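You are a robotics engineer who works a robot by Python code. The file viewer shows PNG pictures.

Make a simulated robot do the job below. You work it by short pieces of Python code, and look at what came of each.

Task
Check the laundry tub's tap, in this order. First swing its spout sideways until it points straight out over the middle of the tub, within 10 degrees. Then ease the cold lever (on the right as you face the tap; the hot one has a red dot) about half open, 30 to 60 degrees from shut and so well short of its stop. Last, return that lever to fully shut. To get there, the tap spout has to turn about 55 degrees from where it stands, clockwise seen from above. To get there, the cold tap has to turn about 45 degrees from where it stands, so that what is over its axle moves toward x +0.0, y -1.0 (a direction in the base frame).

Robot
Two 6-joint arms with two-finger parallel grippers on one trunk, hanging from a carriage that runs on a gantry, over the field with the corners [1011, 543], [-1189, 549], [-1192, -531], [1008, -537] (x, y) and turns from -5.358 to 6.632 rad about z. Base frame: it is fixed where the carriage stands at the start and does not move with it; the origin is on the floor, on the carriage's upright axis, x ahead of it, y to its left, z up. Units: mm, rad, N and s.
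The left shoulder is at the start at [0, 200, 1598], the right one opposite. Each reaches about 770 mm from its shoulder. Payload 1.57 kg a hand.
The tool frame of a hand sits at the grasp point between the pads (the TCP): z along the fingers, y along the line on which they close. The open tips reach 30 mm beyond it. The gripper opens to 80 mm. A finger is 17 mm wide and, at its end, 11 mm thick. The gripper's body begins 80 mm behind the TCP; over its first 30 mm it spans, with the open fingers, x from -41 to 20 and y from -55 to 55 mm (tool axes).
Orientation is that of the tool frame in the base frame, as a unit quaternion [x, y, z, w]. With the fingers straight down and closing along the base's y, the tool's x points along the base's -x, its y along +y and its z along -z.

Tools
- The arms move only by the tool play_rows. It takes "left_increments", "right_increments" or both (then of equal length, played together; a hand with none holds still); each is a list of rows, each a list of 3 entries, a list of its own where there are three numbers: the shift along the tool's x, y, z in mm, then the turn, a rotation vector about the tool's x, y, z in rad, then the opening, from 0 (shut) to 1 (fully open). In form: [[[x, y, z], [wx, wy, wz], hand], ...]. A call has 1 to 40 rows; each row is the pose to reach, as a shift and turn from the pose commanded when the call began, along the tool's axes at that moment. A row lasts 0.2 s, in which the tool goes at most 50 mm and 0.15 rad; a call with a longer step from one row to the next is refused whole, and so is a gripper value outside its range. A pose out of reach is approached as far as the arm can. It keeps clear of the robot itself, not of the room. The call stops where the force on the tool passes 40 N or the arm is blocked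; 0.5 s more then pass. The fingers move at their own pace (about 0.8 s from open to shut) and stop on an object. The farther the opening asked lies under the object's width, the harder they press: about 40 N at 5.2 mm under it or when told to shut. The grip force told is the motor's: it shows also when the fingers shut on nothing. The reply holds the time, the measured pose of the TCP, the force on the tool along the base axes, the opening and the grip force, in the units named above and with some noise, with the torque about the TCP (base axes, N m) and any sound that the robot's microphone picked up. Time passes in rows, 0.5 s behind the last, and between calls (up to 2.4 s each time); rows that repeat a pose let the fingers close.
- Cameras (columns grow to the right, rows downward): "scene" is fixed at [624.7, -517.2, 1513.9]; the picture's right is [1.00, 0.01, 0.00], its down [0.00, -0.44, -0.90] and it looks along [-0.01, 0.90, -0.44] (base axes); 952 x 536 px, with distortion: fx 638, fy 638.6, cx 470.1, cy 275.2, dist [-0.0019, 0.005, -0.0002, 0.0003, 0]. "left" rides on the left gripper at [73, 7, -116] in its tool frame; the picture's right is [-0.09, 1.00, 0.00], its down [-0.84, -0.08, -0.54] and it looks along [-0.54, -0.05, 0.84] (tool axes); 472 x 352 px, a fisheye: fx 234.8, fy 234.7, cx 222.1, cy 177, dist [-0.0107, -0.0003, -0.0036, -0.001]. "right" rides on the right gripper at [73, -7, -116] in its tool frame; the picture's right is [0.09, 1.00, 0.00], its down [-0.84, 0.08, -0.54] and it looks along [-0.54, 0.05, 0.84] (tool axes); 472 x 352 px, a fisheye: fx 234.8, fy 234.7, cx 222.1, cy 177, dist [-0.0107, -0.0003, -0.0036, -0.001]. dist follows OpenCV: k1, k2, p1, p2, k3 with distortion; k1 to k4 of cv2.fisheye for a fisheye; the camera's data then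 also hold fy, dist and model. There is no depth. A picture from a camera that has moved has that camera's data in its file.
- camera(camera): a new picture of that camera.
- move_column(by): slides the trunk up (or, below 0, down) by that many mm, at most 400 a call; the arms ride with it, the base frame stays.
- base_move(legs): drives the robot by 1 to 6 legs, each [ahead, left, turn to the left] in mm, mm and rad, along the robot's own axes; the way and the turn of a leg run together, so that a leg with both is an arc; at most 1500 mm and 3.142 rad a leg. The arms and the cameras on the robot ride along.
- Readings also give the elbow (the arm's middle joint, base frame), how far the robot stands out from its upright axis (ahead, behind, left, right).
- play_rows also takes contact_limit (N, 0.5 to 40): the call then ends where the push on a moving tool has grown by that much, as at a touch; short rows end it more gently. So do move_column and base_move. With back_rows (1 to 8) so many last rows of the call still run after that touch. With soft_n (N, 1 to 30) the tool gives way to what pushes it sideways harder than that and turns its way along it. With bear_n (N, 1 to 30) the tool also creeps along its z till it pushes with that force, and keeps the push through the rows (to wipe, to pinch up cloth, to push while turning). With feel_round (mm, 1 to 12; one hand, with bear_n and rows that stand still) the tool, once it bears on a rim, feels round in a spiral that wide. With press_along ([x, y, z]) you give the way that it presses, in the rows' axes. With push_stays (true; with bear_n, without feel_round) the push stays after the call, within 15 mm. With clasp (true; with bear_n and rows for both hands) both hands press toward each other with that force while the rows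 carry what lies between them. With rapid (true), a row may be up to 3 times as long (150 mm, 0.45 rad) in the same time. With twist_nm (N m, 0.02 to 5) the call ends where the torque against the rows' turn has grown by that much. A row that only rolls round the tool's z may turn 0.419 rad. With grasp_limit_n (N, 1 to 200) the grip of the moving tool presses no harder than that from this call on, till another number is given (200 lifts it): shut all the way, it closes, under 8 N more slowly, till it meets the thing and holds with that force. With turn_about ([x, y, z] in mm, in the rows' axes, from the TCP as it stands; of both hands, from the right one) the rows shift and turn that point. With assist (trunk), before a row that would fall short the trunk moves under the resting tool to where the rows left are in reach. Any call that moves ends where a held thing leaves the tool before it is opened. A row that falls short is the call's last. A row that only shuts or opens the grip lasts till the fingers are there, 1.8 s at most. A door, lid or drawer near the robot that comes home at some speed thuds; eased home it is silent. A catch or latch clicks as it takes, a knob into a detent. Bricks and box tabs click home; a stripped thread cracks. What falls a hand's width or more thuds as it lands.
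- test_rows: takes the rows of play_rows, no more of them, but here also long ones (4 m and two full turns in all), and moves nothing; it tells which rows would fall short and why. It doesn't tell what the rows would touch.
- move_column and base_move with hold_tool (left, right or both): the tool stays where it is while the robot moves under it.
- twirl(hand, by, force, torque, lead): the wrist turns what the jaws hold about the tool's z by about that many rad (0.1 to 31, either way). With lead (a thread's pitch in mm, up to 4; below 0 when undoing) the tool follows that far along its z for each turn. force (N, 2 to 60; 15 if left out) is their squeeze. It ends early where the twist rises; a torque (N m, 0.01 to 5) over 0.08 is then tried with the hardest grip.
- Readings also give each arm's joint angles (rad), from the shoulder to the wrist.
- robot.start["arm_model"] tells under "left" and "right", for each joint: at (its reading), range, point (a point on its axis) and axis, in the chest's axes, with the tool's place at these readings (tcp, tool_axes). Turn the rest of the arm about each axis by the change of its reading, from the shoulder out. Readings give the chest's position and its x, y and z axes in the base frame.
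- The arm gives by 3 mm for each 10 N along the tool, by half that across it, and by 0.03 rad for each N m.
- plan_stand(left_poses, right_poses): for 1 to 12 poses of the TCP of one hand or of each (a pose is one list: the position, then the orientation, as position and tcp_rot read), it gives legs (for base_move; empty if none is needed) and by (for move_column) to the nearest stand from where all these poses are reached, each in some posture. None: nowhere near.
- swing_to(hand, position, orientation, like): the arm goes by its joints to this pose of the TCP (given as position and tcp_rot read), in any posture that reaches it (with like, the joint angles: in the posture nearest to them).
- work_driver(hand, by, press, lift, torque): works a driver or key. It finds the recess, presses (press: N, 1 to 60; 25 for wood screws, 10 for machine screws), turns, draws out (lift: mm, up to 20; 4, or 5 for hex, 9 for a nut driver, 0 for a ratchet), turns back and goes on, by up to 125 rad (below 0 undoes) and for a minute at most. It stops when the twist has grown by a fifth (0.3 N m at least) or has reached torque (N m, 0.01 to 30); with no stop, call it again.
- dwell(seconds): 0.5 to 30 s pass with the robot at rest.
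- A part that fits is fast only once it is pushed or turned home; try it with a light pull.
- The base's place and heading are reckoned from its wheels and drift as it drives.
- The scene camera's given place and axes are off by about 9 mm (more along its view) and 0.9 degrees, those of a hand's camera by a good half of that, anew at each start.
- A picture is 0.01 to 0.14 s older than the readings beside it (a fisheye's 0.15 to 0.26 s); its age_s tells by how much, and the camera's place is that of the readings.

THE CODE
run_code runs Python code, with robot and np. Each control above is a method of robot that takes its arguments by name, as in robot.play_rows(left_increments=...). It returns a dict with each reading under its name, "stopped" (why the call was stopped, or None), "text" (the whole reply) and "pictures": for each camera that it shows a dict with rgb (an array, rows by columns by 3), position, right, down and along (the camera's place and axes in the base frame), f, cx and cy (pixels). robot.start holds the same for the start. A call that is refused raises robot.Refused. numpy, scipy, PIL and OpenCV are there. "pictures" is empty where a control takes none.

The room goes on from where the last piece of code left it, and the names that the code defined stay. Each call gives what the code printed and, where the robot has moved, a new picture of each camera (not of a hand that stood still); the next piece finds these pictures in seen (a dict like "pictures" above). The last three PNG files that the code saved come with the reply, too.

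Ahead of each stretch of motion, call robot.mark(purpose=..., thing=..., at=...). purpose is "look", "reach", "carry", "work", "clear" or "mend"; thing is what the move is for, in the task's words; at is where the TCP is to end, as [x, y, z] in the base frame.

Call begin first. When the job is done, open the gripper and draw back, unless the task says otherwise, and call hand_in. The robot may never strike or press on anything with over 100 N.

Request:
begin()

```text
The code runs in /workdir/runs/start0.
time_s: 0.0
left_position: [320.8, 199.3, 1000.4]
left_tcp_rot: [0.0, 0.969, 0.0, 0.247]
left_force: [-0.5, 0.2, -0.2]
left_wrist_torque: [-0.02, 0.01, -0.03]
left_finger_gap: 79.9
left_grasp_force: 0.0
left_joint angles: [0.0, -0.126, 0.0, 1.422, 0.0, -0.798, 0.0]
left_elbow: [-3.8, 200.3, 1291.5]
right_position: [336.8, 6.5, 1000.0]
right_tcp_rot: [0.0, 1.0, 0.0, 0.0]
right_force: [0.6, -0.2, 0.2]
right_wrist_torque: [-0.01, -0.01, 0.01]
right_finger_gap: 80.2
right_grasp_force: 0.1
right_joint angles: [-0.55, 0.7, 0.0, 0.26, 0.0, -0.96, 0.55]
right_elbow: [190.4, -83.7, 1385.5]
trunk travel left (down, up): [-597.0, 39.0]
robot x, y, heading: [3.7, 0.5, 0.007]
stands out: [386.0, 94.0, 263.0, 286.0]
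chest position: [0.2, 0.7, 1597.7]
chest axes: [[1.0, 0.0, 0.0], [0.0, 1.0, 0.0], [0.0, 0.0, 1.0]]
at 0 s; pictures: scene, right, left
```

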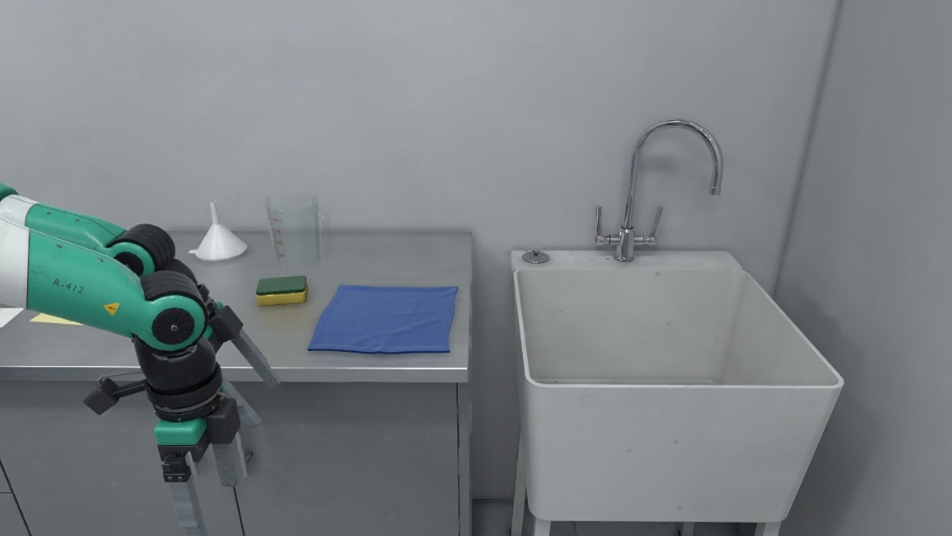

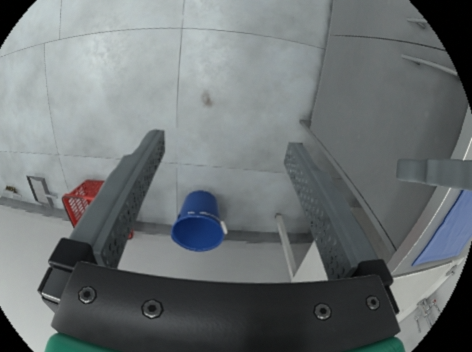

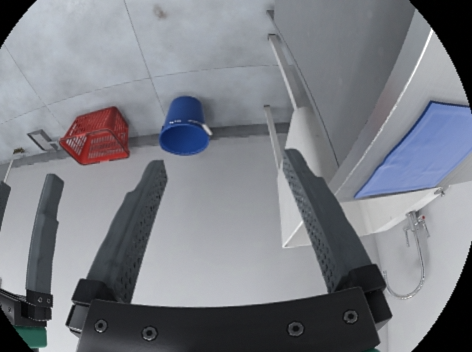

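```python
import numpy as np, cv2
from PIL import Image
s=robot.start
for k,v in s.items():
    if k not in('pictures','text'): print(k,v)
for n,p in s['pictures'].items():
    print(n,{k:v for k,v in p.items() if k!='rgb'})
def crop(p,box,sc,name):
    im=Image.fromarray(p['rgb'] if isinstance(p,dict) else p).crop(box)
    im=im.resize((im.width*sc,im.height*sc),Image.BICUBIC); im.save(name)
crop(s['pictures']['scene'],(570,100,750,280),6,'a.png')
crop(s['pictures']['left'],(340,170,472,320),6,'b.png')
```

```text
stopped None
time_s 0.0
left_position [320.8, 199.3, 1000.4]
left_tcp_rot [0.0, 0.969, 0.0, 0.247]
left_force [-0.5, 0.2, -0.2]
left_wrist_torque [-0.02, 0.01, -0.03]
left_finger_gap 79.9
left_grasp_force 0.0
left_joint angles [0.0, -0.126, 0.0, 1.422, 0.0, -0.798, 0.0]
left_elbow [-3.8, 200.3, 1291.5]
right_position [336.8, 6.5, 1000.0]
right_tcp_rot [0.0, 1.0, 0.0, 0.0]
right_force [0.6, -0.2, 0.2]
right_wrist_torque [-0.01, -0.01, 0.01]
right_finger_gap 80.2
right_grasp_force 0.1
right_joint angles [-0.55, 0.7, 0.0, 0.26, 0.0, -0.96, 0.55]
right_elbow [190.4, -83.7, 1385.5]
trunk travel left (down, up) [-597.0, 39.0]
robot x, y, heading [3.7, 0.5, 0.007]
stands out [386.0, 94.0, 263.0, 286.0]
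chest position [0.2, 0.7, 1597.7]
chest axes [[1.0, 0.0, 0.0], [0.0, 1.0, 0.0], [0.0, 0.0, 1.0]]
arm_model {'left': {'at': [0.0, -0.12497, 0.0, 1.42314, 0.00052, -0.79727, 0.00017], 'range': [[-1.8675, 1.8675], [-1.15192, 2.16421], [0.0, 0.0], [0.03491, 2.56563], [-2.86234, 2.86234], [-0.95993, 2.00713], [-3.00197, 3.00197]], 'point': [[0.0, 199.6, 95.2], [0.0, 199.6, 0.0], [-11.3, 199.6, -90.1], [-4.6, 199.6, -304.7], [58.9, 199.6, -357.1], [212.8, 199.6, -400.2], [246.4, 199.6, -461.6]], 'axis': [[0.0, 0.0, 1.0], [0.0, -1.0, 0.0], [0.0, 0.0, 0.0], [0.0, -1.0, 0.0], [-0.9631, 0.0, 0.2692], [0.0002, -1.0, 0.0005], [-0.4802, 0.0003, 0.8772]], 'slides': [False, False, False, False, False, False, False], 'tcp': [320.9, 199.5, -597.5], 'tool_axes': [[-0.8772, -0.0005, -0.4802], [-0.0003, 1.0, -0.0005], [0.4802, -0.0003, -0.8772]]}, 'right': {'at': [-0.54978, 0.69953, 0.0, 0.2604, 0.0, -0.95993, 0.54978], 'range': [[-1.8675, 1.8675], [-1.15192, 2.16421], [0.0, 0.0], [0.03491, 2.56563], [-2.86234, 2.86234], [-0.95993, 2.00713], [-3.00197, 3.00197]], 'point': [[0.0, -199.6, 95.2], [0.0, -199.6, 0.0], [49.9, -169.0, -69.5], [188.1, -84.3, -210.2], [224.3, -62.1, -280.7], [336.0, 6.3, -372.4], [336.0, 6.3, -442.4]], 'axis': [[0.0, 0.0, -1.0], [0.5225, -0.8526, 0.0], [0.0, 0.0, 0.0], [0.5225, -0.8526, 0.0], [0.6985, 0.428, -0.5735], [0.5225, -0.8526, 0.0], [0.0001, 0.0, -1.0]], 'slides': [False, False, False, False, False, False, False], 'tcp': [336.0, 6.3, -597.4], 'tool_axes': [[-1.0, -0.0001, -0.0001], [-0.0001, 1.0, 0.0], [0.0001, 0.0, -1.0]]}}
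scene {'position': array([ 624.7, -517.2, 1513.9]), 'right': array([1.    , 0.0066, 0.    ]), 'down': array([ 0.0029, -0.4355, -0.9002]), 'along': array([-0.0059,  0.9001, -0.4356]), 'f': 638.0, 'cx': 470.1, 'cy': 275.2, 'fy': 638.6, 'dist': array([-0.0019,  0.005 , -0.0002,  0.0003,  0.    ]), 'model': 'radial', 'age_s': 0.1}
right {'position': array([ 262.7,   -0. , 1116.9]), 'right': array([-0.093 ,  0.9956, -0.0012]), 'down': array([0.837 , 0.0789, 0.5416]), 'along': array([ 0.5393,  0.0494, -0.8406]), 'f': 234.8, 'cx': 222.1, 'cy': 177.0, 'fy': 234.7, 'dist': array([-0.0107, -0.0003, -0.0036, -0.001 ]), 'model': 'fisheye', 'age_s': 0.204}
left {'position': array([ 202.6,  206.4, 1068.7]), 'right': array([0.0804, 0.9958, 0.044 ]), 'down': array([ 0.4743, -0.0771,  0.877 ]), 'along': array([ 0.8767, -0.0497, -0.4786]), 'f': 234.8, 'cx': 222.1, 'cy': 177.0, 'fy': 234.7, 'dist': array([-0.0107, -0.0003, -0.0036, -0.001 ]), 'model': 'fisheye', 'age_s': 0.202}
at 0 s; pictures: a.png, b.png
```

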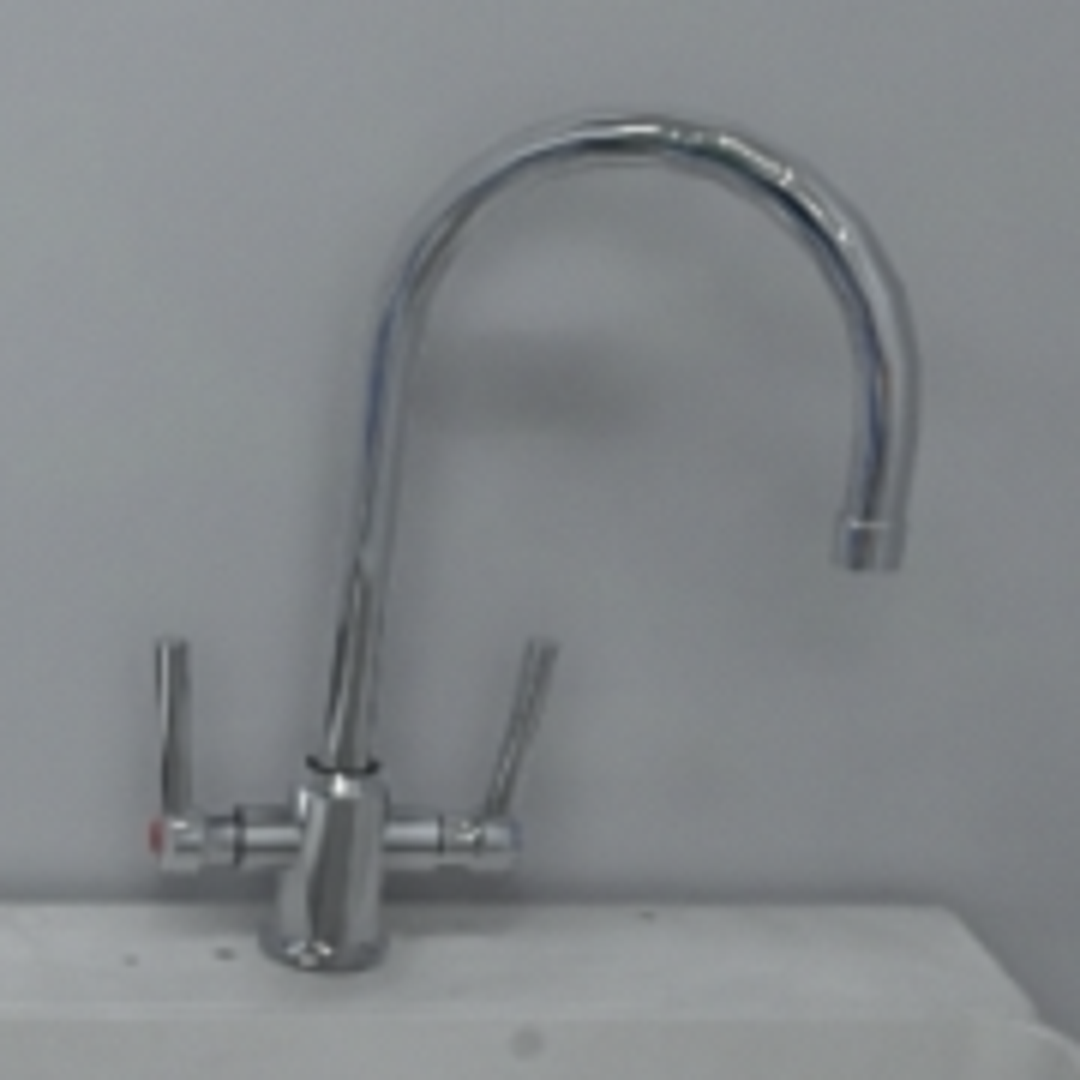

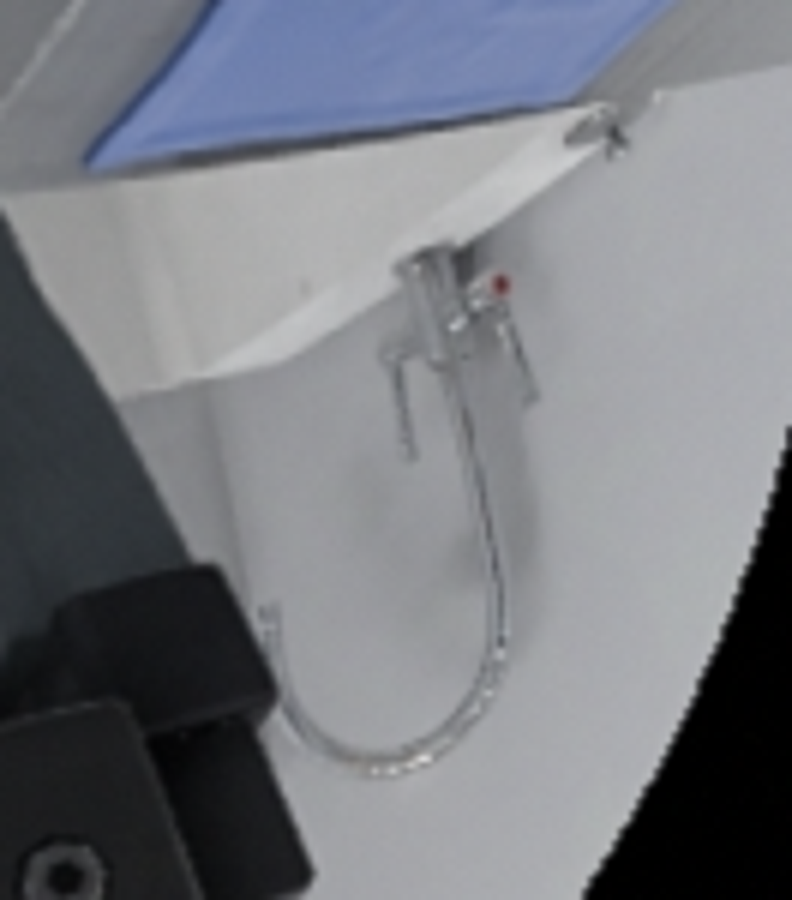

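```python
from scipy.spatial.transform import Rotation as R
np.set_printoptions(precision=3,suppress=True,linewidth=150)
def K(p): return np.array([[p['f'],0,p['cx']],[0,p['fy'],p['cy']],[0,0,1.]])
def M(p): return np.array([p['right'],p['down'],p['along']],float)
def ray(p,u,v):
    pt=np.array([[[u,v]]],float)
    if p['model']=='fisheye':
        x=(u-p['cx'])/p['f'];y=(v-p['cy'])/p['fy'];td=np.hypot(x,y);t=td;k=p['dist']
        for i in range(30): t=td/(1+k[0]*t**2+k[1]*t**4+k[2]*t**6+k[3]*t**8)
        d=np.array([x/td*np.sin(t),y/td*np.sin(t),np.cos(t)])
    else:
        q=cv2.undistortPoints(pt,K(p),np.array(p['dist']))[0,0]; d=np.array([q[0],q[1],1])
    d=M(p).T@d
    return np.array(p['position'],float),d/np.linalg.norm(d)
def proj(p,X):
    X=np.atleast_2d(np.array(X,float)); c=(X-p['position'])@M(p).T
    if p['model']=='fisheye':
        r=np.hypot(c[:,0],c[:,1]);t=np.arctan2(r,c[:,2]);k=p['dist']
        td=t*(1+k[0]*t**2+k[1]*t**4+k[2]*t**6+k[3]*t**8)
        return np.c_[p['cx']+p['f']*td*c[:,0]/r,p['cy']+p['fy']*td*c[:,1]/r]
    return cv2.projectPoints(c,np.zeros(3),np.zeros(3),K(p),np.array(p['dist']))[0][:,0]
def tri(*rs):
    A=np.zeros((3,3));b=np.zeros(3)
    for o,d in rs:
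        P=np.eye(3)-np.outer(d,d);A+=P;b+=P@o
    X=np.linalg.solve(A,b)
    return X,[round(float(np.linalg.norm(np.cross(X-o,d))),1) for o,d in rs]
def onplane(r,ax,val):
    o,d=r; return o+d*(val-o[ax])/d[ax]
def avg(cam,n=6):
    ps=[robot.camera(camera=cam)['pictures'][cam] for i in range(n)]
    p=dict(ps[-1]); p['rgb']=np.mean([q['rgb'] for q in ps],0).astype(np.uint8)
    for k in('position','right','down','along'): p[k]=np.mean([q[k] for q in ps],0)
    return p
S0=s['pictures']['scene'];L0=s['pictures']['left'];R0=s['pictures']['right']
def c2(x,y,box,sc): return (box[0]+(x+.5)/sc-.5,box[1]+(y+.5)/sc-.5)
bs=(570,100);bl=(340,170)
for n,a,b in [('red',(157,836),(501,285)),('hot tip',(172,642),(533,402)),('cold tip',(543,645),(409,460)),('nozzle',(868,567),(268,605)),('collar',(343,765),(446,362)),('base',(324,945),(425,262)),('coldhub',(497,838),(394,353))]:
    print(n,*tri(ray(S0,*c2(*a,bs,6)),ray(L0,*c2(*b,bl,6))))
crop(S0,(480,220,880,536),3,'a.png')
crop(L0,(250,80,472,320),4,'b.png')
```

```text
red [922.552 942.509 917.091] [8.7, 8.7]
hot tip [ 921.284  943.73  1000.165] [8.4, 8.4]
cold tip [1069.838  942.768 1000.192] [8.9, 8.9]
nozzle [1152.645  839.821 1070.522] [11.7, 11.7]
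collar [995.039 938.076 948.185] [6.8, 6.8]
base [995.693 941.8   870.673] [10.6, 10.6]
coldhub [1061.983  944.409  917.967] [10.8, 10.8]
at 0 s; pictures: a.png, b.png
```

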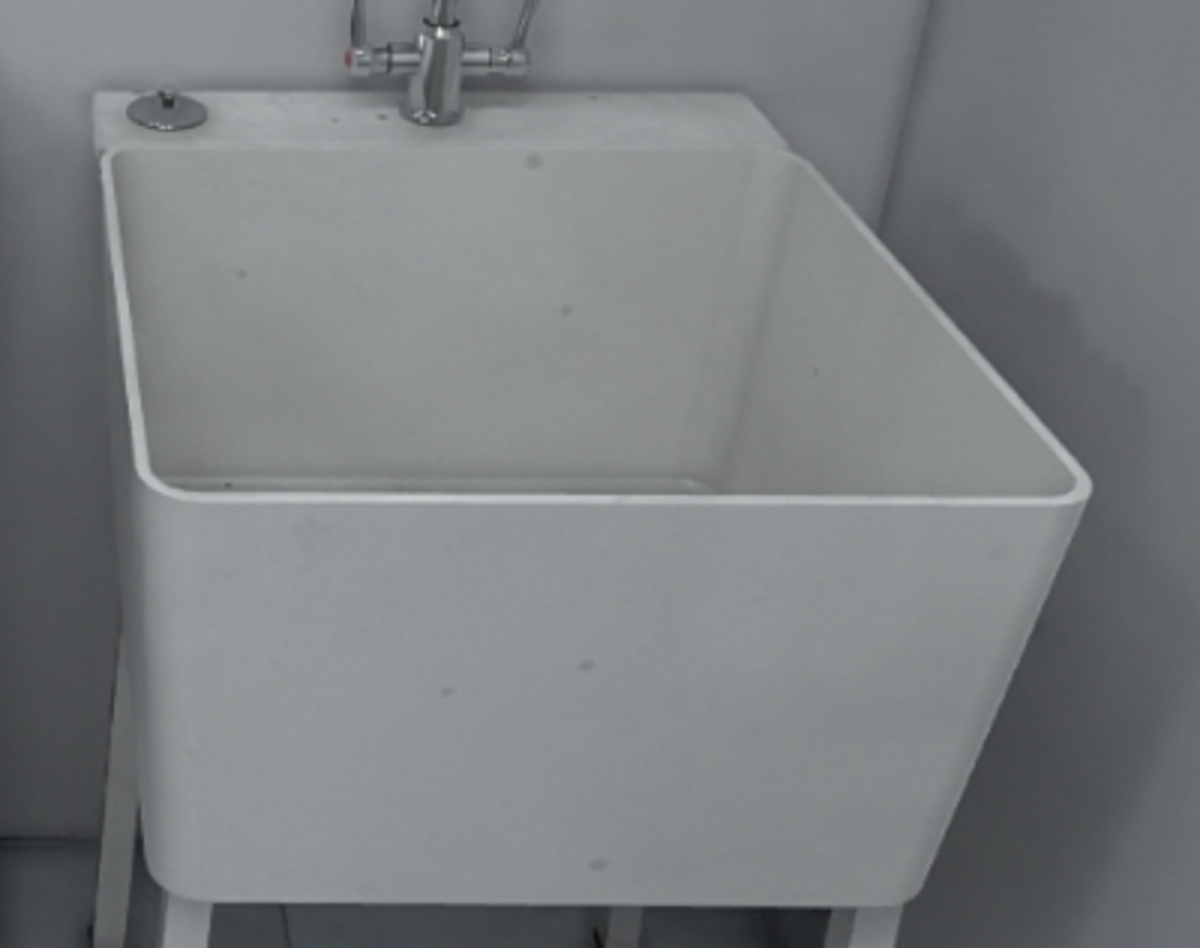

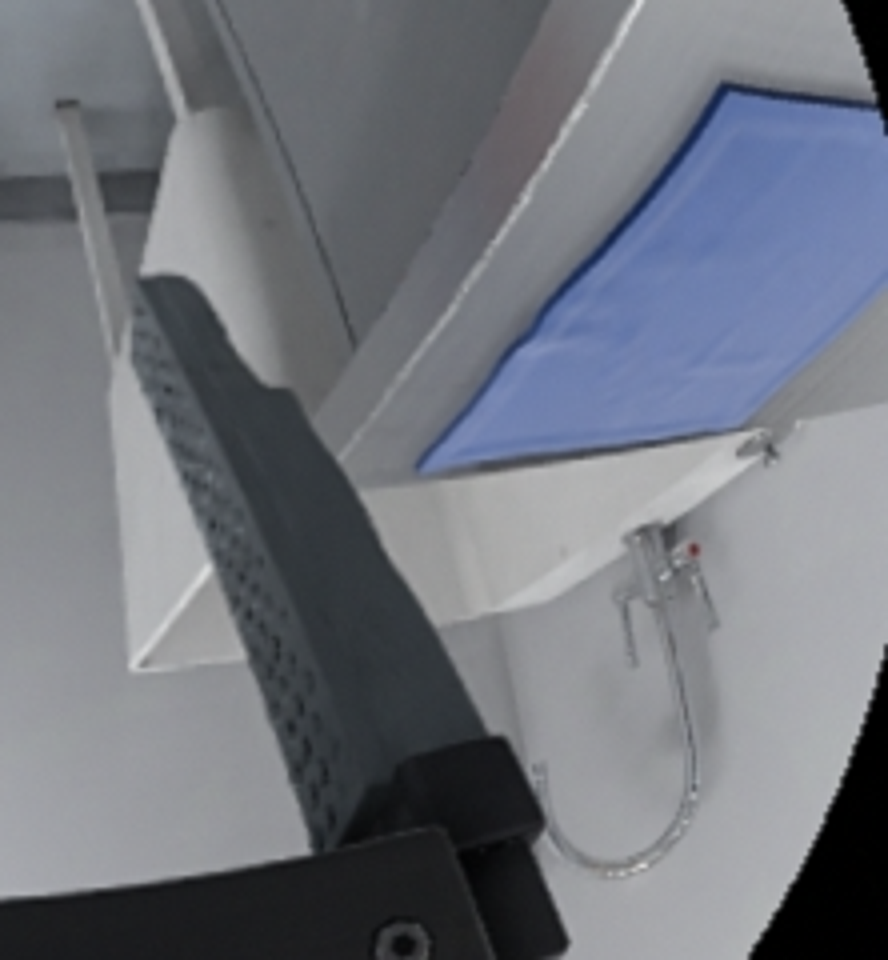

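```python
bt=(480,220)
for z in (862,878):
  for n,a in [('BL',(95,93)),('BR',(745,95)),('FLside',(138,465)),('Ffront',(190,502)),('FRfront',(1060,506)),('FRside',(1091,485)),('deckfront',(430,150))]:
    print(n,onplane(ray(S0,*c2(*a,bt,3)),2,z))
print('corner',onplane(ray(S0,*c2(880,230,bt,3)),1,995),onplane(ray(S0,841,0),1,995))
print('floor wall',onplane(ray(S0,490,500),2,0))
print('counter',onplane(ray(S0,467,369),2,900),onplane(ray(S0,471,232),2,900))
# spout plane
o=np.array([995,941,0.]);a=np.radians(57);e=np.array([np.sin(a),-np.cos(a),0]);n=np.array([np.cos(a),np.sin(a),0])
for q in [(343,765),(368,560),(390,350),(440,240),(520,165),(630,137),(750,165),(840,250),(885,370),(873,520),(868,567)]:
    oo,d=ray(S0,*c2(*q,bs,6));X=oo+d*((o-oo)@n)/(d@n);print(q,X,(X-o)@e)
print(robot.start['text'][:200])
print([m for m in dir(robot) if not m.startswith('_')])
```

```text
BL [719.982 973.899 862.   ]
BR [1270.362  973.176  862.   ]
FLside [717.129 425.661 862.   ]
Ffront [744.336 388.972 862.   ]
FRfront [1241.636  388.382  862.   ]
FRside [1270.01   409.089  862.   ]
deckfront [980.813 862.529 862.   ]
BL [717.643 937.302 878.   ]
BR [1254.515  936.596  878.   ]
FLside [714.86  402.519 878.   ]
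Ffront [741.399 366.731 878.   ]
FRfront [1226.494  366.155  878.   ]
FRside [1254.172  386.354  878.   ]
deckfront [972.072 828.665 878.   ]
corner [1422.391  995.     722.024] [1419.356  995.    1447.247]
floor wall [677.571 985.328   0.   ]
counter [613.521 386.708 900.   ] [ 617.021 1005.763  900.   ]
(343, 765) [997.756 939.21  940.719] 3.2861557681951536
(368, 560) [ 998.265  938.88  1028.016] 3.8926808737868277
(390, 350) [ 997.563  939.336 1112.88 ] 3.0557806663700036
(440, 240) [1009.741  931.427 1157.747] 17.576306700372307
(520, 165) [1032.333  916.756 1189.579] 44.51397075661102
(630, 137) [1065.207  895.407 1204.701] 83.71168897043123
(750, 165) [1102.358  871.281 1199.97 ] 128.0094760857567
(840, 250) [1132.572  851.66  1173.942] 164.03545409154086
(885, 370) [1151.394  839.437 1133.31 ] 186.4782909271693
(873, 520) [1155.452  836.801 1077.797] 191.3167440732689
(868, 567) [1156.386  836.195 1059.96 ] 192.43057904130788
time_s: 0.0
left_position: [320.8, 199.3, 1000.4]
left_tcp_rot: [0.0, 0.969, 0.0, 0.247]
left_force: [-0.5, 0.2, -0.2]
left_wrist_torque: [-0.02, 0.01, -0.03]
left_finger_gap: 79.9
left_grasp_force: 0
['Refused', 'start']
at 0 s; pictures: none, as the robot has not moved
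```

```python
from scipy.optimize import least_squares
AM=s['arm_model']
def fk(q,h='right'):
    m=AM[h];T=np.eye(3);t=np.zeros(3);pts=[]
    for i in range(7):
        p=np.array(m['point'][i]);a=np.array(m['axis'][i]);pts.append(T@p+t)
        if np.linalg.norm(a)<.5: continue
        Q=R.from_rotvec(a/np.linalg.norm(a)*(q[i]-m['at'][i])).as_matrix()
        t=t+T@(p-Q@p);T=T@Q
    return T@np.array(m['tcp'])+t,T@np.array(m['tool_axes']).T,np.array(pts)
idx=[0,1,3,4,5,6];rg=np.array(AM['right']['range'])[idx]
def ik(P,Rm,st,q0=None):
    B=R.from_euler('z',st[2]).as_matrix();c=np.array([st[0],st[1],st[3]])
    p=B.T@(P-c);r=B.T@Rm
    def f(x):
        q=np.zeros(7);q[idx]=x;a,b,_=fk(q);return np.r_[a-p,200*R.from_matrix(b@r.T).as_rotvec()]
    x0=np.array([0,0,1.2,0,0.2,0]) if q0 is None else np.clip(q0,rg[:,0]+1e-3,rg[:,1]-1e-3)
    o=least_squares(f,x0,bounds=(rg[:,0],rg[:,1]),max_nfev=60)
    q=np.zeros(7);q[idx]=o.x
    return o.x,np.linalg.norm(o.fun),fk(q)[2]@B.T+c
def hand(head,pitch):
    h,p=np.radians([head,pitch]);z=np.array([np.cos(h)*np.cos(p),np.sin(h)*np.cos(p),-np.sin(p)]);y=np.array([-np.sin(h),np.cos(h),0]);return np.c_[np.cross(y,z),y,z]
def rot(ax,deg): return R.from_rotvec(np.array(ax,float)*np.radians(deg)).as_matrix()
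AX=np.array([995,941,0.])
def spoutpose(a,off,p,r=188,z=1100,back=0):
    H=hand(90+a+off,p);return AX+[r*np.sin(np.radians(a)),-r*np.cos(np.radians(a)),z]-back*H[:,2],H
HUB=np.array([1060,941,915.])
def leverpose(a,yaw=20,p=55,back=0,r=66):
    T=rot([1,0,0],a)@rot([0,1,0],7);H=T@hand(90+yaw,p);return HUB+T@[0,0,r]-back*H[:,2],H
for st in [(1000,400,np.radians(100),1480),(1000,350,np.radians(95),1450),(1000,450,np.radians(100),1520)]:
    print(st);q=None
    for n,(P,H) in [('pre',spoutpose(56,-15,15,back=90)),('s56',spoutpose(56,-15,15)),('s28',spoutpose(28,-15,15)),('s0',spoutpose(0,-15,15)),('sb',spoutpose(0,-15,15,back=50)),('lpre',leverpose(0,25,60,back=80)),('l0',leverpose(0,25,60)),('l22',leverpose(22,25,60)),('l45',leverpose(45,25,60))]:
        q,e,pts=ik(P,H,st,q);print(n,q,round(e,1),pts[3].round(),pts[5].round())
crop(S0,(0,170,320,536),3,'a.png')
```

```text
(1000, 400, np.float64(1.7453292519943295), 1480)
pre [ 0.906 -0.133  1.87  -1.85   1.496  1.765] 0.0 [1192.  430. 1175.] [1350.  606. 1182.]
s56 [ 0.562 -0.046  1.684 -1.892  1.141  1.771] 0.0 [1204.  453. 1176.] [1293.  672. 1158.]
s28 [-0.08  -0.427  1.978 -2.862  0.232  2.877] 20.9 [1220.  343. 1190.] [1161.  570. 1152.]
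s0 [-0.789 -0.168  1.741 -1.289 -0.96   1.474] 64.0 [1211.  425. 1176.] [1018.  559. 1143.]
sb [-0.884 -0.269  1.867 -1.278 -0.96   1.471] 88.2 [1239.  411. 1179.] [1033.  527. 1152.]
lpre [ 0.063  0.237  1.437  0.306 -0.96  -0.348] 48.4 [1185.  538. 1193.] [1159.  774. 1184.]
l0 [ 0.033  0.524  0.905  0.317 -0.92  -0.392] 0.0 [1171.  613. 1234.] [1139.  839. 1168.]
l22 [-0.005  0.22   1.148  0.392 -0.489 -0.558] 0.0 [1179.  532. 1192.] [1139.  752. 1112.]
l45 [-0.047  0.204  0.72  -0.288  0.387  0.007] 0.0 [1176.  526. 1190.] [1139.  690. 1022.]
(1000, 350, np.float64(1.6580627893946132), 1450)
pre [ 0.653  0.047  1.802 -1.908  1.376  1.921] 0.0 [1224.  408. 1149.] [1350.  606. 1182.]
s56 [ 0.389  0.16   1.56  -1.954  1.088  1.89 ] 0.0 [1223.  445. 1156.] [1293.  672. 1158.]
s28 [-0.111 -0.216  1.947 -2.862  0.416  2.879] 19.1 [1205.  336. 1147.] [1158.  568. 1152.]
s0 [-0.248 -0.203  1.782 -2.862  0.143  2.988] 140.2 [1208.  341. 1147.] [1131.  563. 1115.]
sb [-0.282 -0.334  1.956 -2.862  0.2    3.002] 152.6 [1223.  304. 1153.] [1138.  525. 1131.]
lpre [ 0.008  0.605  1.17  -2.846  1.268  2.799] 0.0 [1183.  567. 1220.] [1164.  803. 1235.]
l0 [-0.043  0.919  0.251 -2.731  0.659  2.609] 9.1 [1165.  626. 1293.] [1138.  828. 1170.]
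l22 [-0.067  0.468  0.885 -2.702  0.486  2.523] 0.0 [1173.  532. 1195.] [1139.  752. 1112.]
l45 [-0.189  0.347  0.737 -2.862 -0.177  2.62 ] 24.4 [1162.  497. 1176.] [1110.  682. 1037.]
(1000, 450, np.float64(1.7453292519943295), 1520)
pre [ 1.077 -0.237  1.796 -1.833  1.613  1.547] 0.0 [1166.  461. 1218.] [1350.  606. 1182.]
s56 [ 0.652 -0.174  1.641 -1.811  1.18   1.565] 0.0 [1188.  467. 1216.] [1293.  672. 1158.]
s28 [-0.512 -0.519  1.877 -1.407 -0.449  1.517] 0.0 [1273.  391. 1240.] [1132.  563. 1158.]
s0 [-0.889 -0.258  1.694 -1.323 -0.96   1.636] 80.4 [1236.  463. 1219.] [1036.  574. 1154.]
sb [-0.988 -0.347  1.812 -1.293 -0.96   1.624] 107.0 [1262.  456. 1224.] [1051.  548. 1166.]
lpre [ 0.049  0.084  1.538  0.297 -0.96  -0.346] 34.7 [1189.  543. 1221.] [1160.  778. 1200.]
l0 [ 0.013  0.349  1.025  0.32  -0.862 -0.391] 0.0 [1175.  618. 1247.] [1139.  839. 1168.]
l22 [-0.038  0.098  1.131  0.466 -0.35  -0.629] 0.0 [1183.  546. 1222.] [1139.  752. 1112.]
l45 [-0.099  0.261  0.328 -0.089  0.711 -0.18 ] 0.0 [1167.  591. 1236.] [1139.  690. 1022.]
at 0 s; pictures: a.png
```

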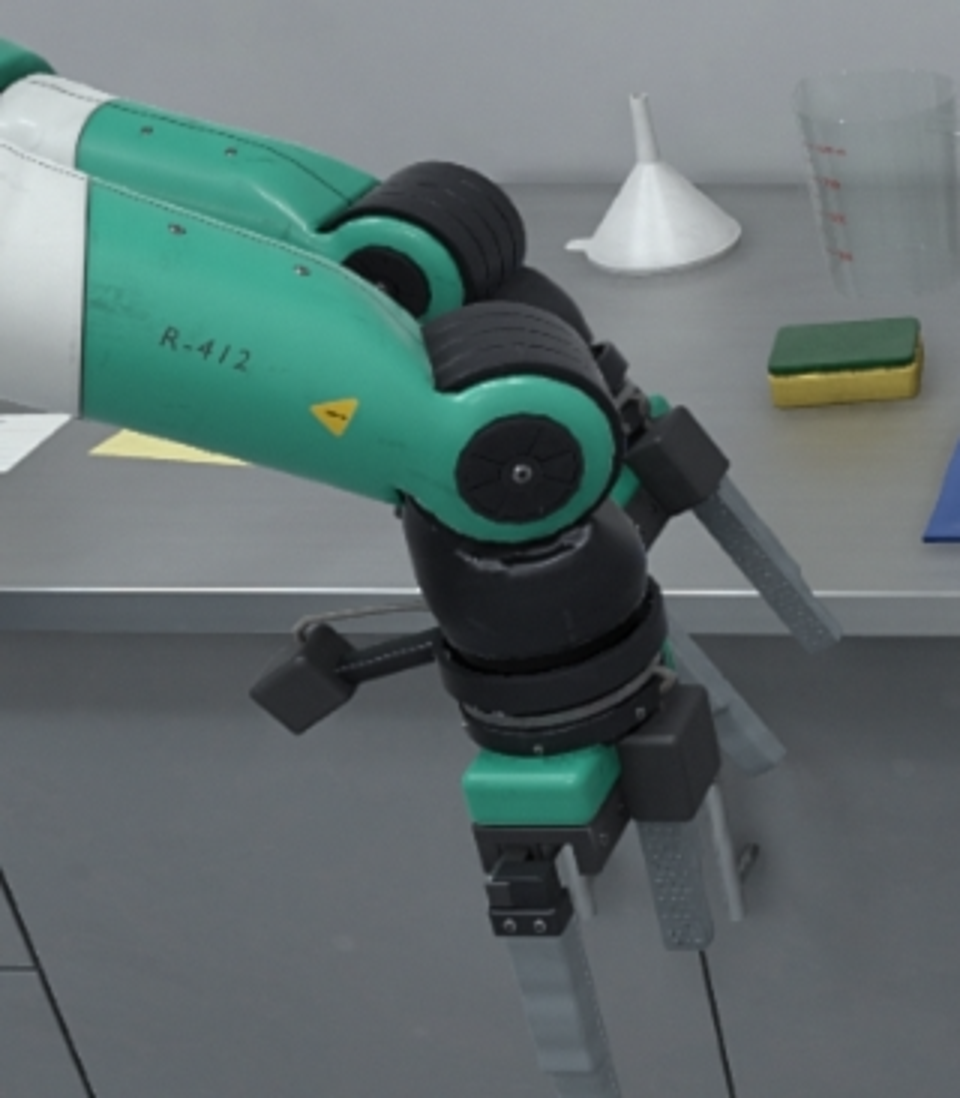

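```python
import itertools
def ika(P,H,st):
    # wrist-bent-down branch
    B=R.from_euler('z',st[2]).as_matrix();c=np.array([st[0],st[1],st[3]])
    p=B.T@(P-c);r=B.T@H;w=p-225*r[:,2]-[0,-199.6,0]
    az=np.arctan2(w[1],w[0]);rho=np.hypot(w[0],w[1]);D=np.linalg.norm(w);a,b=304.7,237.5
    if D>a+b: return None
    e=np.pi-np.arccos((a*a+b*b-D*D)/(2*a*b));u=np.arctan2(rho,-w[2])-np.arccos((a*a+D*D-b*b)/(2*a*D))
    q2=u-0.11;q4=e+0.251;f=q2+q4
    fa=np.array([np.sin(f)*np.cos(az),np.sin(f)*np.sin(az),-np.cos(f)]);lat=np.array([-np.sin(az),np.cos(az),0]);dn=np.cross(lat,fa)
    z=r[:,2];q6=-np.arccos(fa@z);q5=np.arctan2(z@lat,z@dn)
    return np.array([-az,q2,q4,q5,q6,D])
print(ika(*leverpose(22,25,60),(1000,400,np.radians(100),1480)))
for Y in (250,330):
  for zc in (1598,1500):
    for p in (30,40):
      for h0,h1 in ((130,74),(120,90),(112,98)):
        st=(1000,Y,np.radians(90),zc)
        print(Y,zc,p,h0,h1,[None if (q:=ika(*spoutpose(a,h-90-a,p,back=b),st)) is None else q[3:].round(2).tolist() for a,h,b in((56,h0,80),(56,h0,0),(28,(h0+h1)/2,0),(0,h1,0),(0,h1,50))])
print()
for Y in (250,330,400):
  for zc in (1500,1450,1400):
    for p in (55,62):
        st=(1000,Y,np.radians(90),zc)
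        print(Y,zc,p,[None if (q:=ika(*leverpose(a,20,p,back=b),st)) is None else q[3:].round(2).tolist() for a,b in((0,70),(0,0),(22,0),(45,0))])
```

```text
[ -0.005   0.22    1.148   0.392  -0.489 489.484]
250 1598 30 130 74 [[1.16, -0.92, 530.21], None, [-0.07, -0.18, 515.93], None, [-1.16, -0.97, 527.36]]
250 1598 30 120 90 [[1.0, -0.78, 503.84], None, [0.33, -0.19, 516.12], [-1.33, -0.52, 534.25], [-0.97, -0.7, 491.9]]
250 1598 30 112 98 [[0.83, -0.63, 488.01], None, [0.33, -0.19, 516.12], [-1.14, -0.36, 525.58], [-0.77, -0.55, 480.35]]
250 1598 40 130 74 [[0.82, -1.01, 516.74], None, [-0.02, -0.48, 508.31], None, [-0.85, -1.03, 512.33]]
250 1598 40 120 90 [[0.67, -0.92, 492.85], None, [0.11, -0.48, 508.48], [-0.78, -0.61, 525.41], [-0.62, -0.86, 480.12]]
250 1598 40 112 98 [[0.5, -0.84, 478.56], None, [0.11, -0.48, 508.48], [-0.56, -0.53, 517.62], [-0.44, -0.78, 469.66]]
250 1500 30 130 74 [[0.9, -1.19, 472.23], [1.03, -0.88, 528.33], [-0.02, -0.66, 447.48], [-0.97, -1.05, 499.04], [-0.93, -1.22, 465.89]]
250 1500 30 120 90 [[0.74, -1.07, 442.42], [0.85, -0.76, 508.94], [0.1, -0.66, 447.69], [-0.71, -0.83, 468.48], [-0.68, -1.0, 425.33]]
250 1500 30 112 98 [[0.56, -0.97, 424.31], [0.65, -0.67, 497.43], [0.1, -0.66, 447.69], [-0.5, -0.73, 458.56], [-0.48, -0.9, 411.92]]
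250 1500 40 130 74 [[0.69, -1.33, 466.31], [0.76, -0.97, 524.44], [-0.01, -0.93, 445.79], [-0.73, -1.15, 492.5], [-0.72, -1.35, 457.3]]
250 1500 40 120 90 [[0.54, -1.26, 439.69], [0.59, -0.91, 507.19], [0.06, -0.93, 445.98], [-0.49, -1.02, 465.19], [-0.49, -1.21, 420.9]]
250 1500 40 112 98 [[0.4, -1.21, 423.6], [0.43, -0.86, 496.99], [0.06, -0.93, 445.98], [-0.33, -0.96, 456.37], [-0.33, -1.15, 408.93]]
330 1598 30 130 74 [[1.03, -1.1, 475.55], [1.25, -0.8, 530.69], [-0.23, -0.31, 468.06], [-1.17, -1.0, 520.47], [-1.08, -1.18, 490.57]]
330 1598 30 120 90 [[0.93, -0.9, 450.68], [1.14, -0.63, 514.42], [0.03, -0.3, 467.86], [-1.07, -0.72, 492.46], [-0.98, -0.89, 453.86]]
330 1598 30 112 98 [[0.78, -0.73, 435.88], [1.0, -0.47, 504.93], [0.03, -0.3, 467.86], [-0.95, -0.55, 482.73], [-0.86, -0.71, 440.89]]
330 1598 40 130 74 [[0.76, -1.2, 456.42], [0.87, -0.86, 518.15], [-0.1, -0.61, 455.8], [-0.88, -1.04, 504.62], [-0.83, -1.25, 469.9]]
330 1598 40 120 90 [[0.64, -1.06, 433.52], [0.73, -0.74, 503.43], [0.01, -0.61, 455.62], [-0.71, -0.83, 479.12], [-0.67, -1.02, 436.05]]
330 1598 40 112 98 [[0.48, -0.96, 419.93], [0.56, -0.65, 494.86], [0.01, -0.61, 455.62], [-0.56, -0.73, 470.27], [-0.53, -0.91, 424.12]]
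330 1500 30 130 74 [[0.9, -1.34, 409.93], [0.89, -1.07, 464.41], [-0.1, -0.74, 391.32], [-0.96, -1.24, 452.69], [-0.97, -1.41, 423.79]]
330 1500 30 120 90 [[0.75, -1.18, 380.78], [0.74, -0.92, 445.73], [0.01, -0.73, 391.08], [-0.76, -0.99, 420.2], [-0.78, -1.16, 380.7]]
330 1500 30 112 98 [[0.57, -1.06, 363.15], [0.56, -0.81, 434.74], [0.01, -0.73, 391.08], [-0.59, -0.87, 408.75], [-0.61, -1.02, 365.15]]
330 1500 40 130 74 [[0.7, -1.49, 398.43], [0.67, -1.2, 456.97], [-0.07, -1.03, 384.84], [-0.75, -1.35, 441.57], [-0.78, -1.53, 409.2]]
330 1500 40 120 90 [[0.55, -1.4, 371.97], [0.53, -1.11, 440.21], [0.01, -1.03, 384.62], [-0.55, -1.18, 412.19], [-0.58, -1.36, 369.84]]
330 1500 40 112 98 [[0.4, -1.33, 356.03], [0.38, -1.04, 430.38], [0.01, -1.03, 384.62], [-0.41, -1.1, 401.87], [-0.43, -1.27, 355.7]]

250 1500 55 [None, None, None, None]
250 1500 62 [None, None, None, None]
250 1450 55 [None, None, None, None]
250 1450 62 [None, None, None, None]
250 1400 55 [None, None, None, None]
250 1400 62 [None, None, None, None]
330 1500 55 [[0.37, -0.72, 537.12], None, None, None]
330 1500 62 [None, None, None, None]
330 1450 55 [[0.29, -1.01, 512.18], None, None, None]
330 1450 62 [[0.25, -1.05, 530.08], None, None, None]
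330 1400 55 [[0.26, -1.21, 491.07], None, [0.37, -0.47, 513.21], [2.81, -0.38, 536.88]]
330 1400 62 [[0.23, -1.27, 511.68], None, [0.24, -0.63, 513.12], [2.04, -0.09, 521.72]]
400 1500 55 [[0.27, -1.02, 479.7], None, [1.13, -0.15, 531.27], None]
400 1500 62 [[0.23, -1.14, 492.69], None, [0.38, -0.32, 525.0], None]
400 1450 55 [[0.25, -1.22, 451.6], [0.28, -0.86, 515.42], [0.35, -0.41, 494.21], [2.98, -0.5, 534.84]]
400 1450 62 [[0.22, -1.34, 467.51], [0.24, -0.94, 526.13], [0.21, -0.6, 489.75], [2.92, -0.17, 516.43]]
400 1400 55 [[0.24, -1.41, 427.52], [0.24, -1.08, 488.84], [0.23, -0.64, 459.6], [2.62, -0.15, 493.63]]
400 1400 62 [[0.21, -1.52, 446.53], [0.21, -1.19, 501.64], [0.16, -0.82, 457.26], [0.33, -0.12, 476.39]]
at 0 s; pictures: none, as the robot has not moved
```

```python
def boxpts(x,y,z,d=6):
    g=[np.linspace(a,b,max(2,int((b-a)/d)+1)) for a,b in(x,y,z)];return np.array(list(itertools.product(*g)))
def handpts(gap):
    g=gap/2
    return np.vstack([boxpts((-9,9),(g,g+12),(0,30)),boxpts((-9,9),(-g-12,-g),(0,30)),boxpts((-9,9),(g,g+17),(-80,0)),boxpts((-9,9),(-g-17,-g),(-80,0)),boxpts((-41,20),(-55,55),(-125,-80),10),boxpts((-45,45),(-45,45),(-265,-125),15),boxpts((55,95),(-25,12),(-140,-100),10)])
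def spoutline(a,rr=94,zc=1115):
    e=np.array([np.sin(np.radians(a)),-np.cos(np.radians(a)),0]);t=np.linspace(0,np.pi,40)
    rz=[(0,z) for z in np.arange(870,zc,6)]+list(zip(rr-rr*np.cos(t),zc+rr*np.sin(t)))+[(2*rr,z) for z in np.arange(zc,zc-52,-5)]
    return np.array([AX+r*e+[0,0,z] for r,z in rz])
from scipy.spatial.distance import cdist
def clear(P,H,gap,a):
    W=handpts(gap)@H.T+P;return round(cdist(W,spoutline(a)).min()-11),round(990-W[:,1].max())
for X,Y in ((1000,400),(1000,430)):
  for zc in (1460,1430):
    for yaw,p in ((25,50),(35,50),(35,55),(45,55)):
        st=(X,Y,np.radians(85),zc)
        print(X,Y,zc,yaw,p,[(None if (q:=ika(*leverpose(a,yaw,p,back=b),st)) is None else q[3:].round(2).tolist(),clear(*leverpose(a,yaw,p,back=b),40,0)) for a,b in((0,40),(0,0),(22,0),(34,0),(45,0))])
  for p in (25,30,35):
      for h0,h1 in ((122,98),(115,102)):
        st=(X,Y,np.radians(85),1598)
        print(p,h0,h1,[None if (q:=ika(*spoutpose(a,h-90-a,p,back=b),st)) is None else q[3:].round(2).tolist() for a,h,b in((56,h0,70),(56,h0,0),(42,(3*h0+h1)/4,0),(28,(h0+h1)/2,0),(14,(h0+3*h1)/4,0),(0,h1,0))])
```

```text
1000 400 1460 25 50 [([0.41, -0.91, 496.66], (37, 35)), ([0.52, -0.64, 533.65], (22, 12)), ([1.1, -0.28, 520.86], (22, 32)), ([2.55, -0.41, 537.88], (27, 44)), (None, (33, 55))]
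1000 400 1460 35 50 [([0.58, -0.95, 509.49], (41, 30)), (None, (19, 9)), ([1.25, -0.44, 526.29], (24, 30)), ([2.22, -0.51, 539.77], (30, 42)), (None, (36, 53))]
1000 400 1460 35 55 [([0.5, -1.02, 513.82], (40, 29)), (None, (20, 11)), ([0.89, -0.48, 519.73], (24, 30)), ([1.75, -0.35, 528.42], (30, 42)), (None, (35, 53))]
1000 400 1460 45 55 [([0.63, -1.02, 529.28], (44, 25)), (None, (20, 9)), ([1.01, -0.59, 526.72], (28, 29)), ([1.58, -0.48, 531.28], (34, 41)), (None, (39, 52))]
1000 400 1430 25 50 [([0.37, -1.03, 479.96], (37, 35)), ([0.42, -0.82, 516.46], (22, 12)), ([0.7, -0.39, 499.29], (22, 32)), ([1.94, -0.24, 514.31], (27, 44)), ([2.81, -0.69, 541.53], (33, 55))]
1000 400 1430 35 50 [([0.54, -1.07, 493.03], (41, 30)), ([0.61, -0.84, 526.82], (19, 9)), ([0.93, -0.53, 505.09], (24, 30)), ([1.67, -0.4, 516.56], (30, 42)), ([2.49, -0.68, 540.42], (36, 53))]
1000 400 1430 35 55 [([0.46, -1.14, 498.43], (40, 29)), ([0.52, -0.89, 531.11], (20, 11)), ([0.69, -0.6, 499.26], (24, 30)), ([1.21, -0.37, 505.76], (30, 42)), ([2.24, -0.43, 526.13], (35, 53))]
1000 400 1430 45 55 [([0.58, -1.16, 514.21], (44, 25)), (None, (20, 9)), ([0.81, -0.71, 506.74], (28, 29)), ([1.2, -0.52, 509.12], (34, 41)), ([1.92, -0.51, 525.49], (39, 52))]
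25 122 98 [[1.14, -0.95, 446.62], [1.28, -0.72, 494.5], [1.18, -0.49, 466.78], [0.64, -0.19, 452.49], [-1.03, -0.32, 453.82], [-1.23, -0.64, 470.64]]
25 115 102 [[1.09, -0.75, 433.71], [1.24, -0.55, 485.66], [1.1, -0.38, 463.59], [0.41, -0.16, 452.26], [-0.98, -0.29, 453.25], [-1.2, -0.53, 466.5]]
30 122 98 [[0.97, -0.98, 431.83], [1.06, -0.74, 484.38], [0.88, -0.55, 456.05], [0.32, -0.34, 441.37], [-0.66, -0.42, 442.62], [-0.99, -0.67, 459.7]]
30 115 102 [[0.88, -0.81, 419.06], [0.96, -0.59, 475.75], [0.75, -0.46, 452.93], [0.19, -0.32, 441.14], [-0.6, -0.39, 442.06], [-0.92, -0.58, 455.65]]
35 122 98 [[0.81, -1.04, 419.75], [0.87, -0.79, 476.21], [0.67, -0.64, 447.38], [0.2, -0.49, 432.36], [-0.45, -0.54, 433.51], [-0.79, -0.74, 450.75]]
35 115 102 [[0.7, -0.9, 407.33], [0.75, -0.67, 467.91], [0.53, -0.57, 444.38], [0.12, -0.48, 432.13], [-0.4, -0.53, 432.97], [-0.7, -0.66, 446.83]]
1000 430 1460 25 50 [([0.38, -0.98, 472.57], (37, 35)), ([0.42, -0.78, 509.95], (22, 12)), ([0.86, -0.32, 501.13], (22, 32)), ([2.35, -0.3, 520.49], (27, 44)), (None, (33, 55))]
1000 430 1460 35 50 [([0.55, -1.03, 485.12], (41, 30)), ([0.62, -0.82, 519.86], (19, 9)), ([1.06, -0.47, 506.02], (24, 30)), ([1.95, -0.42, 521.76], (30, 42)), (None, (36, 53))]
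1000 430 1460 35 55 [([0.47, -1.11, 488.75], (40, 29)), ([0.52, -0.89, 522.74], (20, 11)), ([0.76, -0.53, 498.77], (24, 30)), ([1.49, -0.34, 509.82], (30, 42)), ([2.47, -0.54, 533.83], (35, 53))]
1000 430 1460 45 55 [([0.59, -1.15, 503.96], (44, 25)), ([0.67, -0.9, 534.86], (20, 9)), ([0.88, -0.65, 505.21], (28, 29)), ([1.37, -0.49, 512.02], (34, 41)), ([2.14, -0.57, 532.05], (39, 52))]
1000 430 1430 25 50 [([0.35, -1.1, 454.99], (37, 35)), ([0.37, -0.91, 491.93], (22, 12)), ([0.6, -0.43, 478.68], (22, 32)), ([1.71, -0.21, 496.1], (27, 44)), ([2.74, -0.52, 525.29], (33, 55))]
1000 430 1430 35 50 [([0.51, -1.14, 467.81], (41, 30)), ([0.54, -0.96, 502.04], (19, 9)), ([0.83, -0.56, 483.94], (24, 30)), ([1.51, -0.39, 497.72], (30, 42)), ([2.35, -0.55, 523.53], (36, 53))]
1000 430 1430 35 55 [([0.45, -1.23, 472.55], (40, 29)), ([0.47, -1.03, 505.78], (20, 11)), ([0.62, -0.65, 477.41], (24, 30)), ([1.07, -0.39, 486.29], (30, 42)), ([2.11, -0.38, 508.77], (35, 53))]
1000 430 1430 45 55 [([0.56, -1.26, 488.11], (44, 25)), ([0.59, -1.06, 518.18], (20, 9)), ([0.75, -0.76, 484.35], (28, 29)), ([1.09, -0.54, 488.98], (34, 41)), ([1.78, -0.48, 507.42], (39, 52))]
25 122 98 [[1.15, -0.99, 432.18], [1.25, -0.75, 478.14], [1.18, -0.5, 452.39], [0.51, -0.16, 440.0], [-1.13, -0.39, 442.9], [-1.23, -0.73, 460.75]]
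25 115 102 [[1.11, -0.79, 419.93], [1.21, -0.57, 469.74], [1.1, -0.37, 449.51], [0.2, -0.14, 439.88], [-1.1, -0.35, 442.24], [-1.22, -0.62, 456.36]]
30 122 98 [[0.98, -1.02, 416.15], [1.04, -0.77, 467.16], [0.89, -0.55, 440.76], [0.23, -0.32, 427.96], [-0.78, -0.46, 430.82], [-1.02, -0.75, 448.97]]
30 115 102 [[0.9, -0.84, 403.99], [0.95, -0.62, 458.95], [0.75, -0.45, 437.93], [0.08, -0.31, 427.84], [-0.73, -0.44, 430.16], [-0.97, -0.66, 444.66]]
35 122 98 [[0.83, -1.07, 402.73], [0.86, -0.82, 458.1], [0.66, -0.64, 431.13], [0.14, -0.48, 417.95], [-0.55, -0.57, 420.72], [-0.83, -0.8, 439.09]]
35 115 102 [[0.72, -0.92, 390.84], [0.74, -0.69, 450.19], [0.52, -0.57, 428.39], [0.05, -0.47, 417.83], [-0.5, -0.55, 420.09], [-0.76, -0.72, 434.92]]
at 0 s; pictures: none, as the robot has not moved
```

```python
for X,Y,hd in ((990,430,85),(990,450,85)):
  for zc in (1470,1450,1430):
    for yaw,p0,p1 in ((12,42,70),(12,46,70)):
        st=(X,Y,np.radians(hd),zc)
        print(X,Y,zc,p0,[(None if (q:=ika(*(PH:=leverpose(a,yaw,p0+(p1-p0)*a/45,back=b)),st)) is None else q[3:].round(2).tolist(),clear(*PH,40,0)) for a,b in((0,45),(0,0),(22,0),(45,0))])
def leg(dx,dy,th):
    A=np.array([[np.sin(th),-(1-np.cos(th))],[1-np.cos(th),np.sin(th)]])/th
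    return np.linalg.solve(A,[dx,dy])
th=np.radians(85);v=leg(990,440,th);print(v)
for f in np.linspace(.1,1,10):
    t=th*f;A=np.array([[np.sin(t),-(1-np.cos(t))],[1-np.cos(t),np.sin(t)]])/th;c=A@v;B=R.from_euler('z',t).as_matrix()[:2,:2]
    print(round(f,1),c.round(),(c+B@[321,199]).round(),(c+B@[337,6]).round())
# counter height check from the cloth's corners
print(tri(ray(S0,449,351),ray(L0,*c2(420,472,(250,80),4))),tri(ray(S0,308,350),ray(L0,*c2(722,86,(250,80),4))))
```

```text
990 430 1470 42 [([0.16, -0.74, 461.51], (36, 47)), ([0.2, -0.52, 506.23], (26, 15)), ([0.1, -0.33, 497.06], (24, 37)), ([-1.21, -0.07, 507.77], (31, 58))]
990 430 1470 46 [([0.15, -0.85, 461.82], (35, 46)), ([0.18, -0.62, 506.47], (25, 16)), ([0.09, -0.4, 495.08], (24, 37)), ([-1.21, -0.07, 507.77], (31, 58))]
990 430 1450 42 [([0.15, -0.82, 448.09], (36, 47)), ([0.17, -0.63, 492.84], (26, 15)), ([0.08, -0.44, 482.25], (24, 37)), ([-0.43, -0.15, 491.57], (31, 58))]
990 430 1450 46 [([0.14, -0.93, 449.02], (35, 46)), ([0.16, -0.72, 493.55], (25, 16)), ([0.07, -0.5, 480.48], (24, 37)), ([-0.43, -0.15, 491.57], (31, 58))]
990 430 1430 42 [([0.14, -0.91, 435.17], (36, 47)), ([0.15, -0.72, 479.92], (26, 15)), ([0.07, -0.53, 467.82], (24, 37)), ([-0.26, -0.25, 475.65], (31, 58))]
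990 430 1430 46 [([0.14, -1.01, 436.76], (35, 46)), ([0.14, -0.82, 481.13], (25, 16)), ([0.06, -0.59, 466.28], (24, 37)), ([-0.26, -0.25, 475.65], (31, 58))]
990 450 1470 42 [([0.14, -0.76, 447.33], (36, 47)), ([0.17, -0.57, 492.01], (26, 15)), ([0.06, -0.37, 484.39], (24, 37)), ([-0.98, -0.1, 496.95], (31, 58))]
990 450 1470 46 [([0.14, -0.87, 447.08], (35, 46)), ([0.16, -0.67, 491.82], (25, 16)), ([0.06, -0.43, 482.17], (24, 37)), ([-0.98, -0.1, 496.95], (31, 58))]
990 450 1450 42 [([0.13, -0.85, 433.47], (36, 47)), ([0.15, -0.67, 478.23], (26, 15)), ([0.05, -0.46, 469.18], (24, 37)), ([-0.47, -0.18, 480.38], (31, 58))]
990 450 1450 46 [([0.13, -0.96, 433.85], (35, 46)), ([0.14, -0.77, 478.51], (25, 16)), ([0.05, -0.52, 467.17], (24, 37)), ([-0.47, -0.18, 480.38], (31, 58))]
990 450 1430 42 [([0.12, -0.93, 420.1], (36, 47)), ([0.13, -0.76, 464.9], (26, 15)), ([0.04, -0.55, 454.34], (24, 37)), ([-0.31, -0.27, 464.08], (31, 58))]
990 450 1430 46 [([0.12, -1.04, 421.15], (35, 46)), ([0.13, -0.86, 465.68], (25, 16)), ([0.04, -0.61, 452.56], (24, 37)), ([-0.31, -0.27, 464.08], (31, 58))]
[1127.776 -378.17 ]
0.1 [115. -29.] [403. 215.] [448.  26.]
0.2 [233. -41.] [482. 243.] [554.  63.]
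0.3 [352. -36.] [556. 282.] [654. 115.]
0.4 [469. -13.] [624. 332.] [745. 181.]
0.5 [581.  28.] [683. 391.] [825. 260.]
0.6 [685.  84.] [733. 458.] [893. 349.]
0.7 [781. 155.] [772. 532.] [946. 448.]
0.8 [864. 239.] [800. 611.] [985. 554.]
0.9 [935. 335.] [816. 693.] [1007.  664.]
1.0 [990. 440.] [820. 777.] [1013.  776.]
(array([581.87 , 426.631, 920.266]), [8.4, 8.4]) (array([334.595, 432.898, 914.976]), [6.5, 6.5])
at 0 s; pictures: none, as the robot has not moved
```

```python
th=np.radians(85)-0.004;v=leg(988,418,th)
robot.mark(purpose="reach",thing="tap spout",at=[1013,756,1000])
r=robot.base_move(legs=[[float(v[0]),float(v[1]),float(th)]])
print(r['text'])
```

```text
time_s: 6.1
left_position: [850.4, 749.3, 1000.7]
left_tcp_rot: [-0.642, 0.725, 0.164, 0.186]
left_force: [-0.1, 0.4, -0.7]
left_wrist_torque: [0.01, 0.0, 0.02]
left_finger_gap: 79.9
left_grasp_force: 0.0
left_joint angles: [0.0, -0.126, 0.0, 1.422, 0.0, -0.798, 0.0]
left_elbow: [809.5, 427.0, 1293.2]
right_position: [1044.8, 740.5, 998.4]
right_tcp_rot: [-0.663, 0.749, -0.001, 0.0]
right_force: [0.2, 0.0, -0.5]
right_wrist_torque: [-0.03, -0.02, 0.01]
right_finger_gap: 80.2
right_grasp_force: 0.1
right_joint angles: [-0.55, 0.7, 0.0, 0.26, 0.0, -0.96, 0.55]
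right_elbow: [1115.1, 583.4, 1385.6]
trunk travel left (down, up): [-597.0, 39.0]
robot x, y, heading: [1006.6, 404.8, 1.444]
stands out: [386.0, 94.0, 263.0, 286.0]
chest position: [1008.5, 406.1, 1597.5]
chest axes: [[0.1226, 0.9925, 0.0], [-0.9925, 0.1226, 0.0001], [0.0001, 0.0, 1.0]]
cut short: leg 1
at 6 s; pictures: scene, right, left
```

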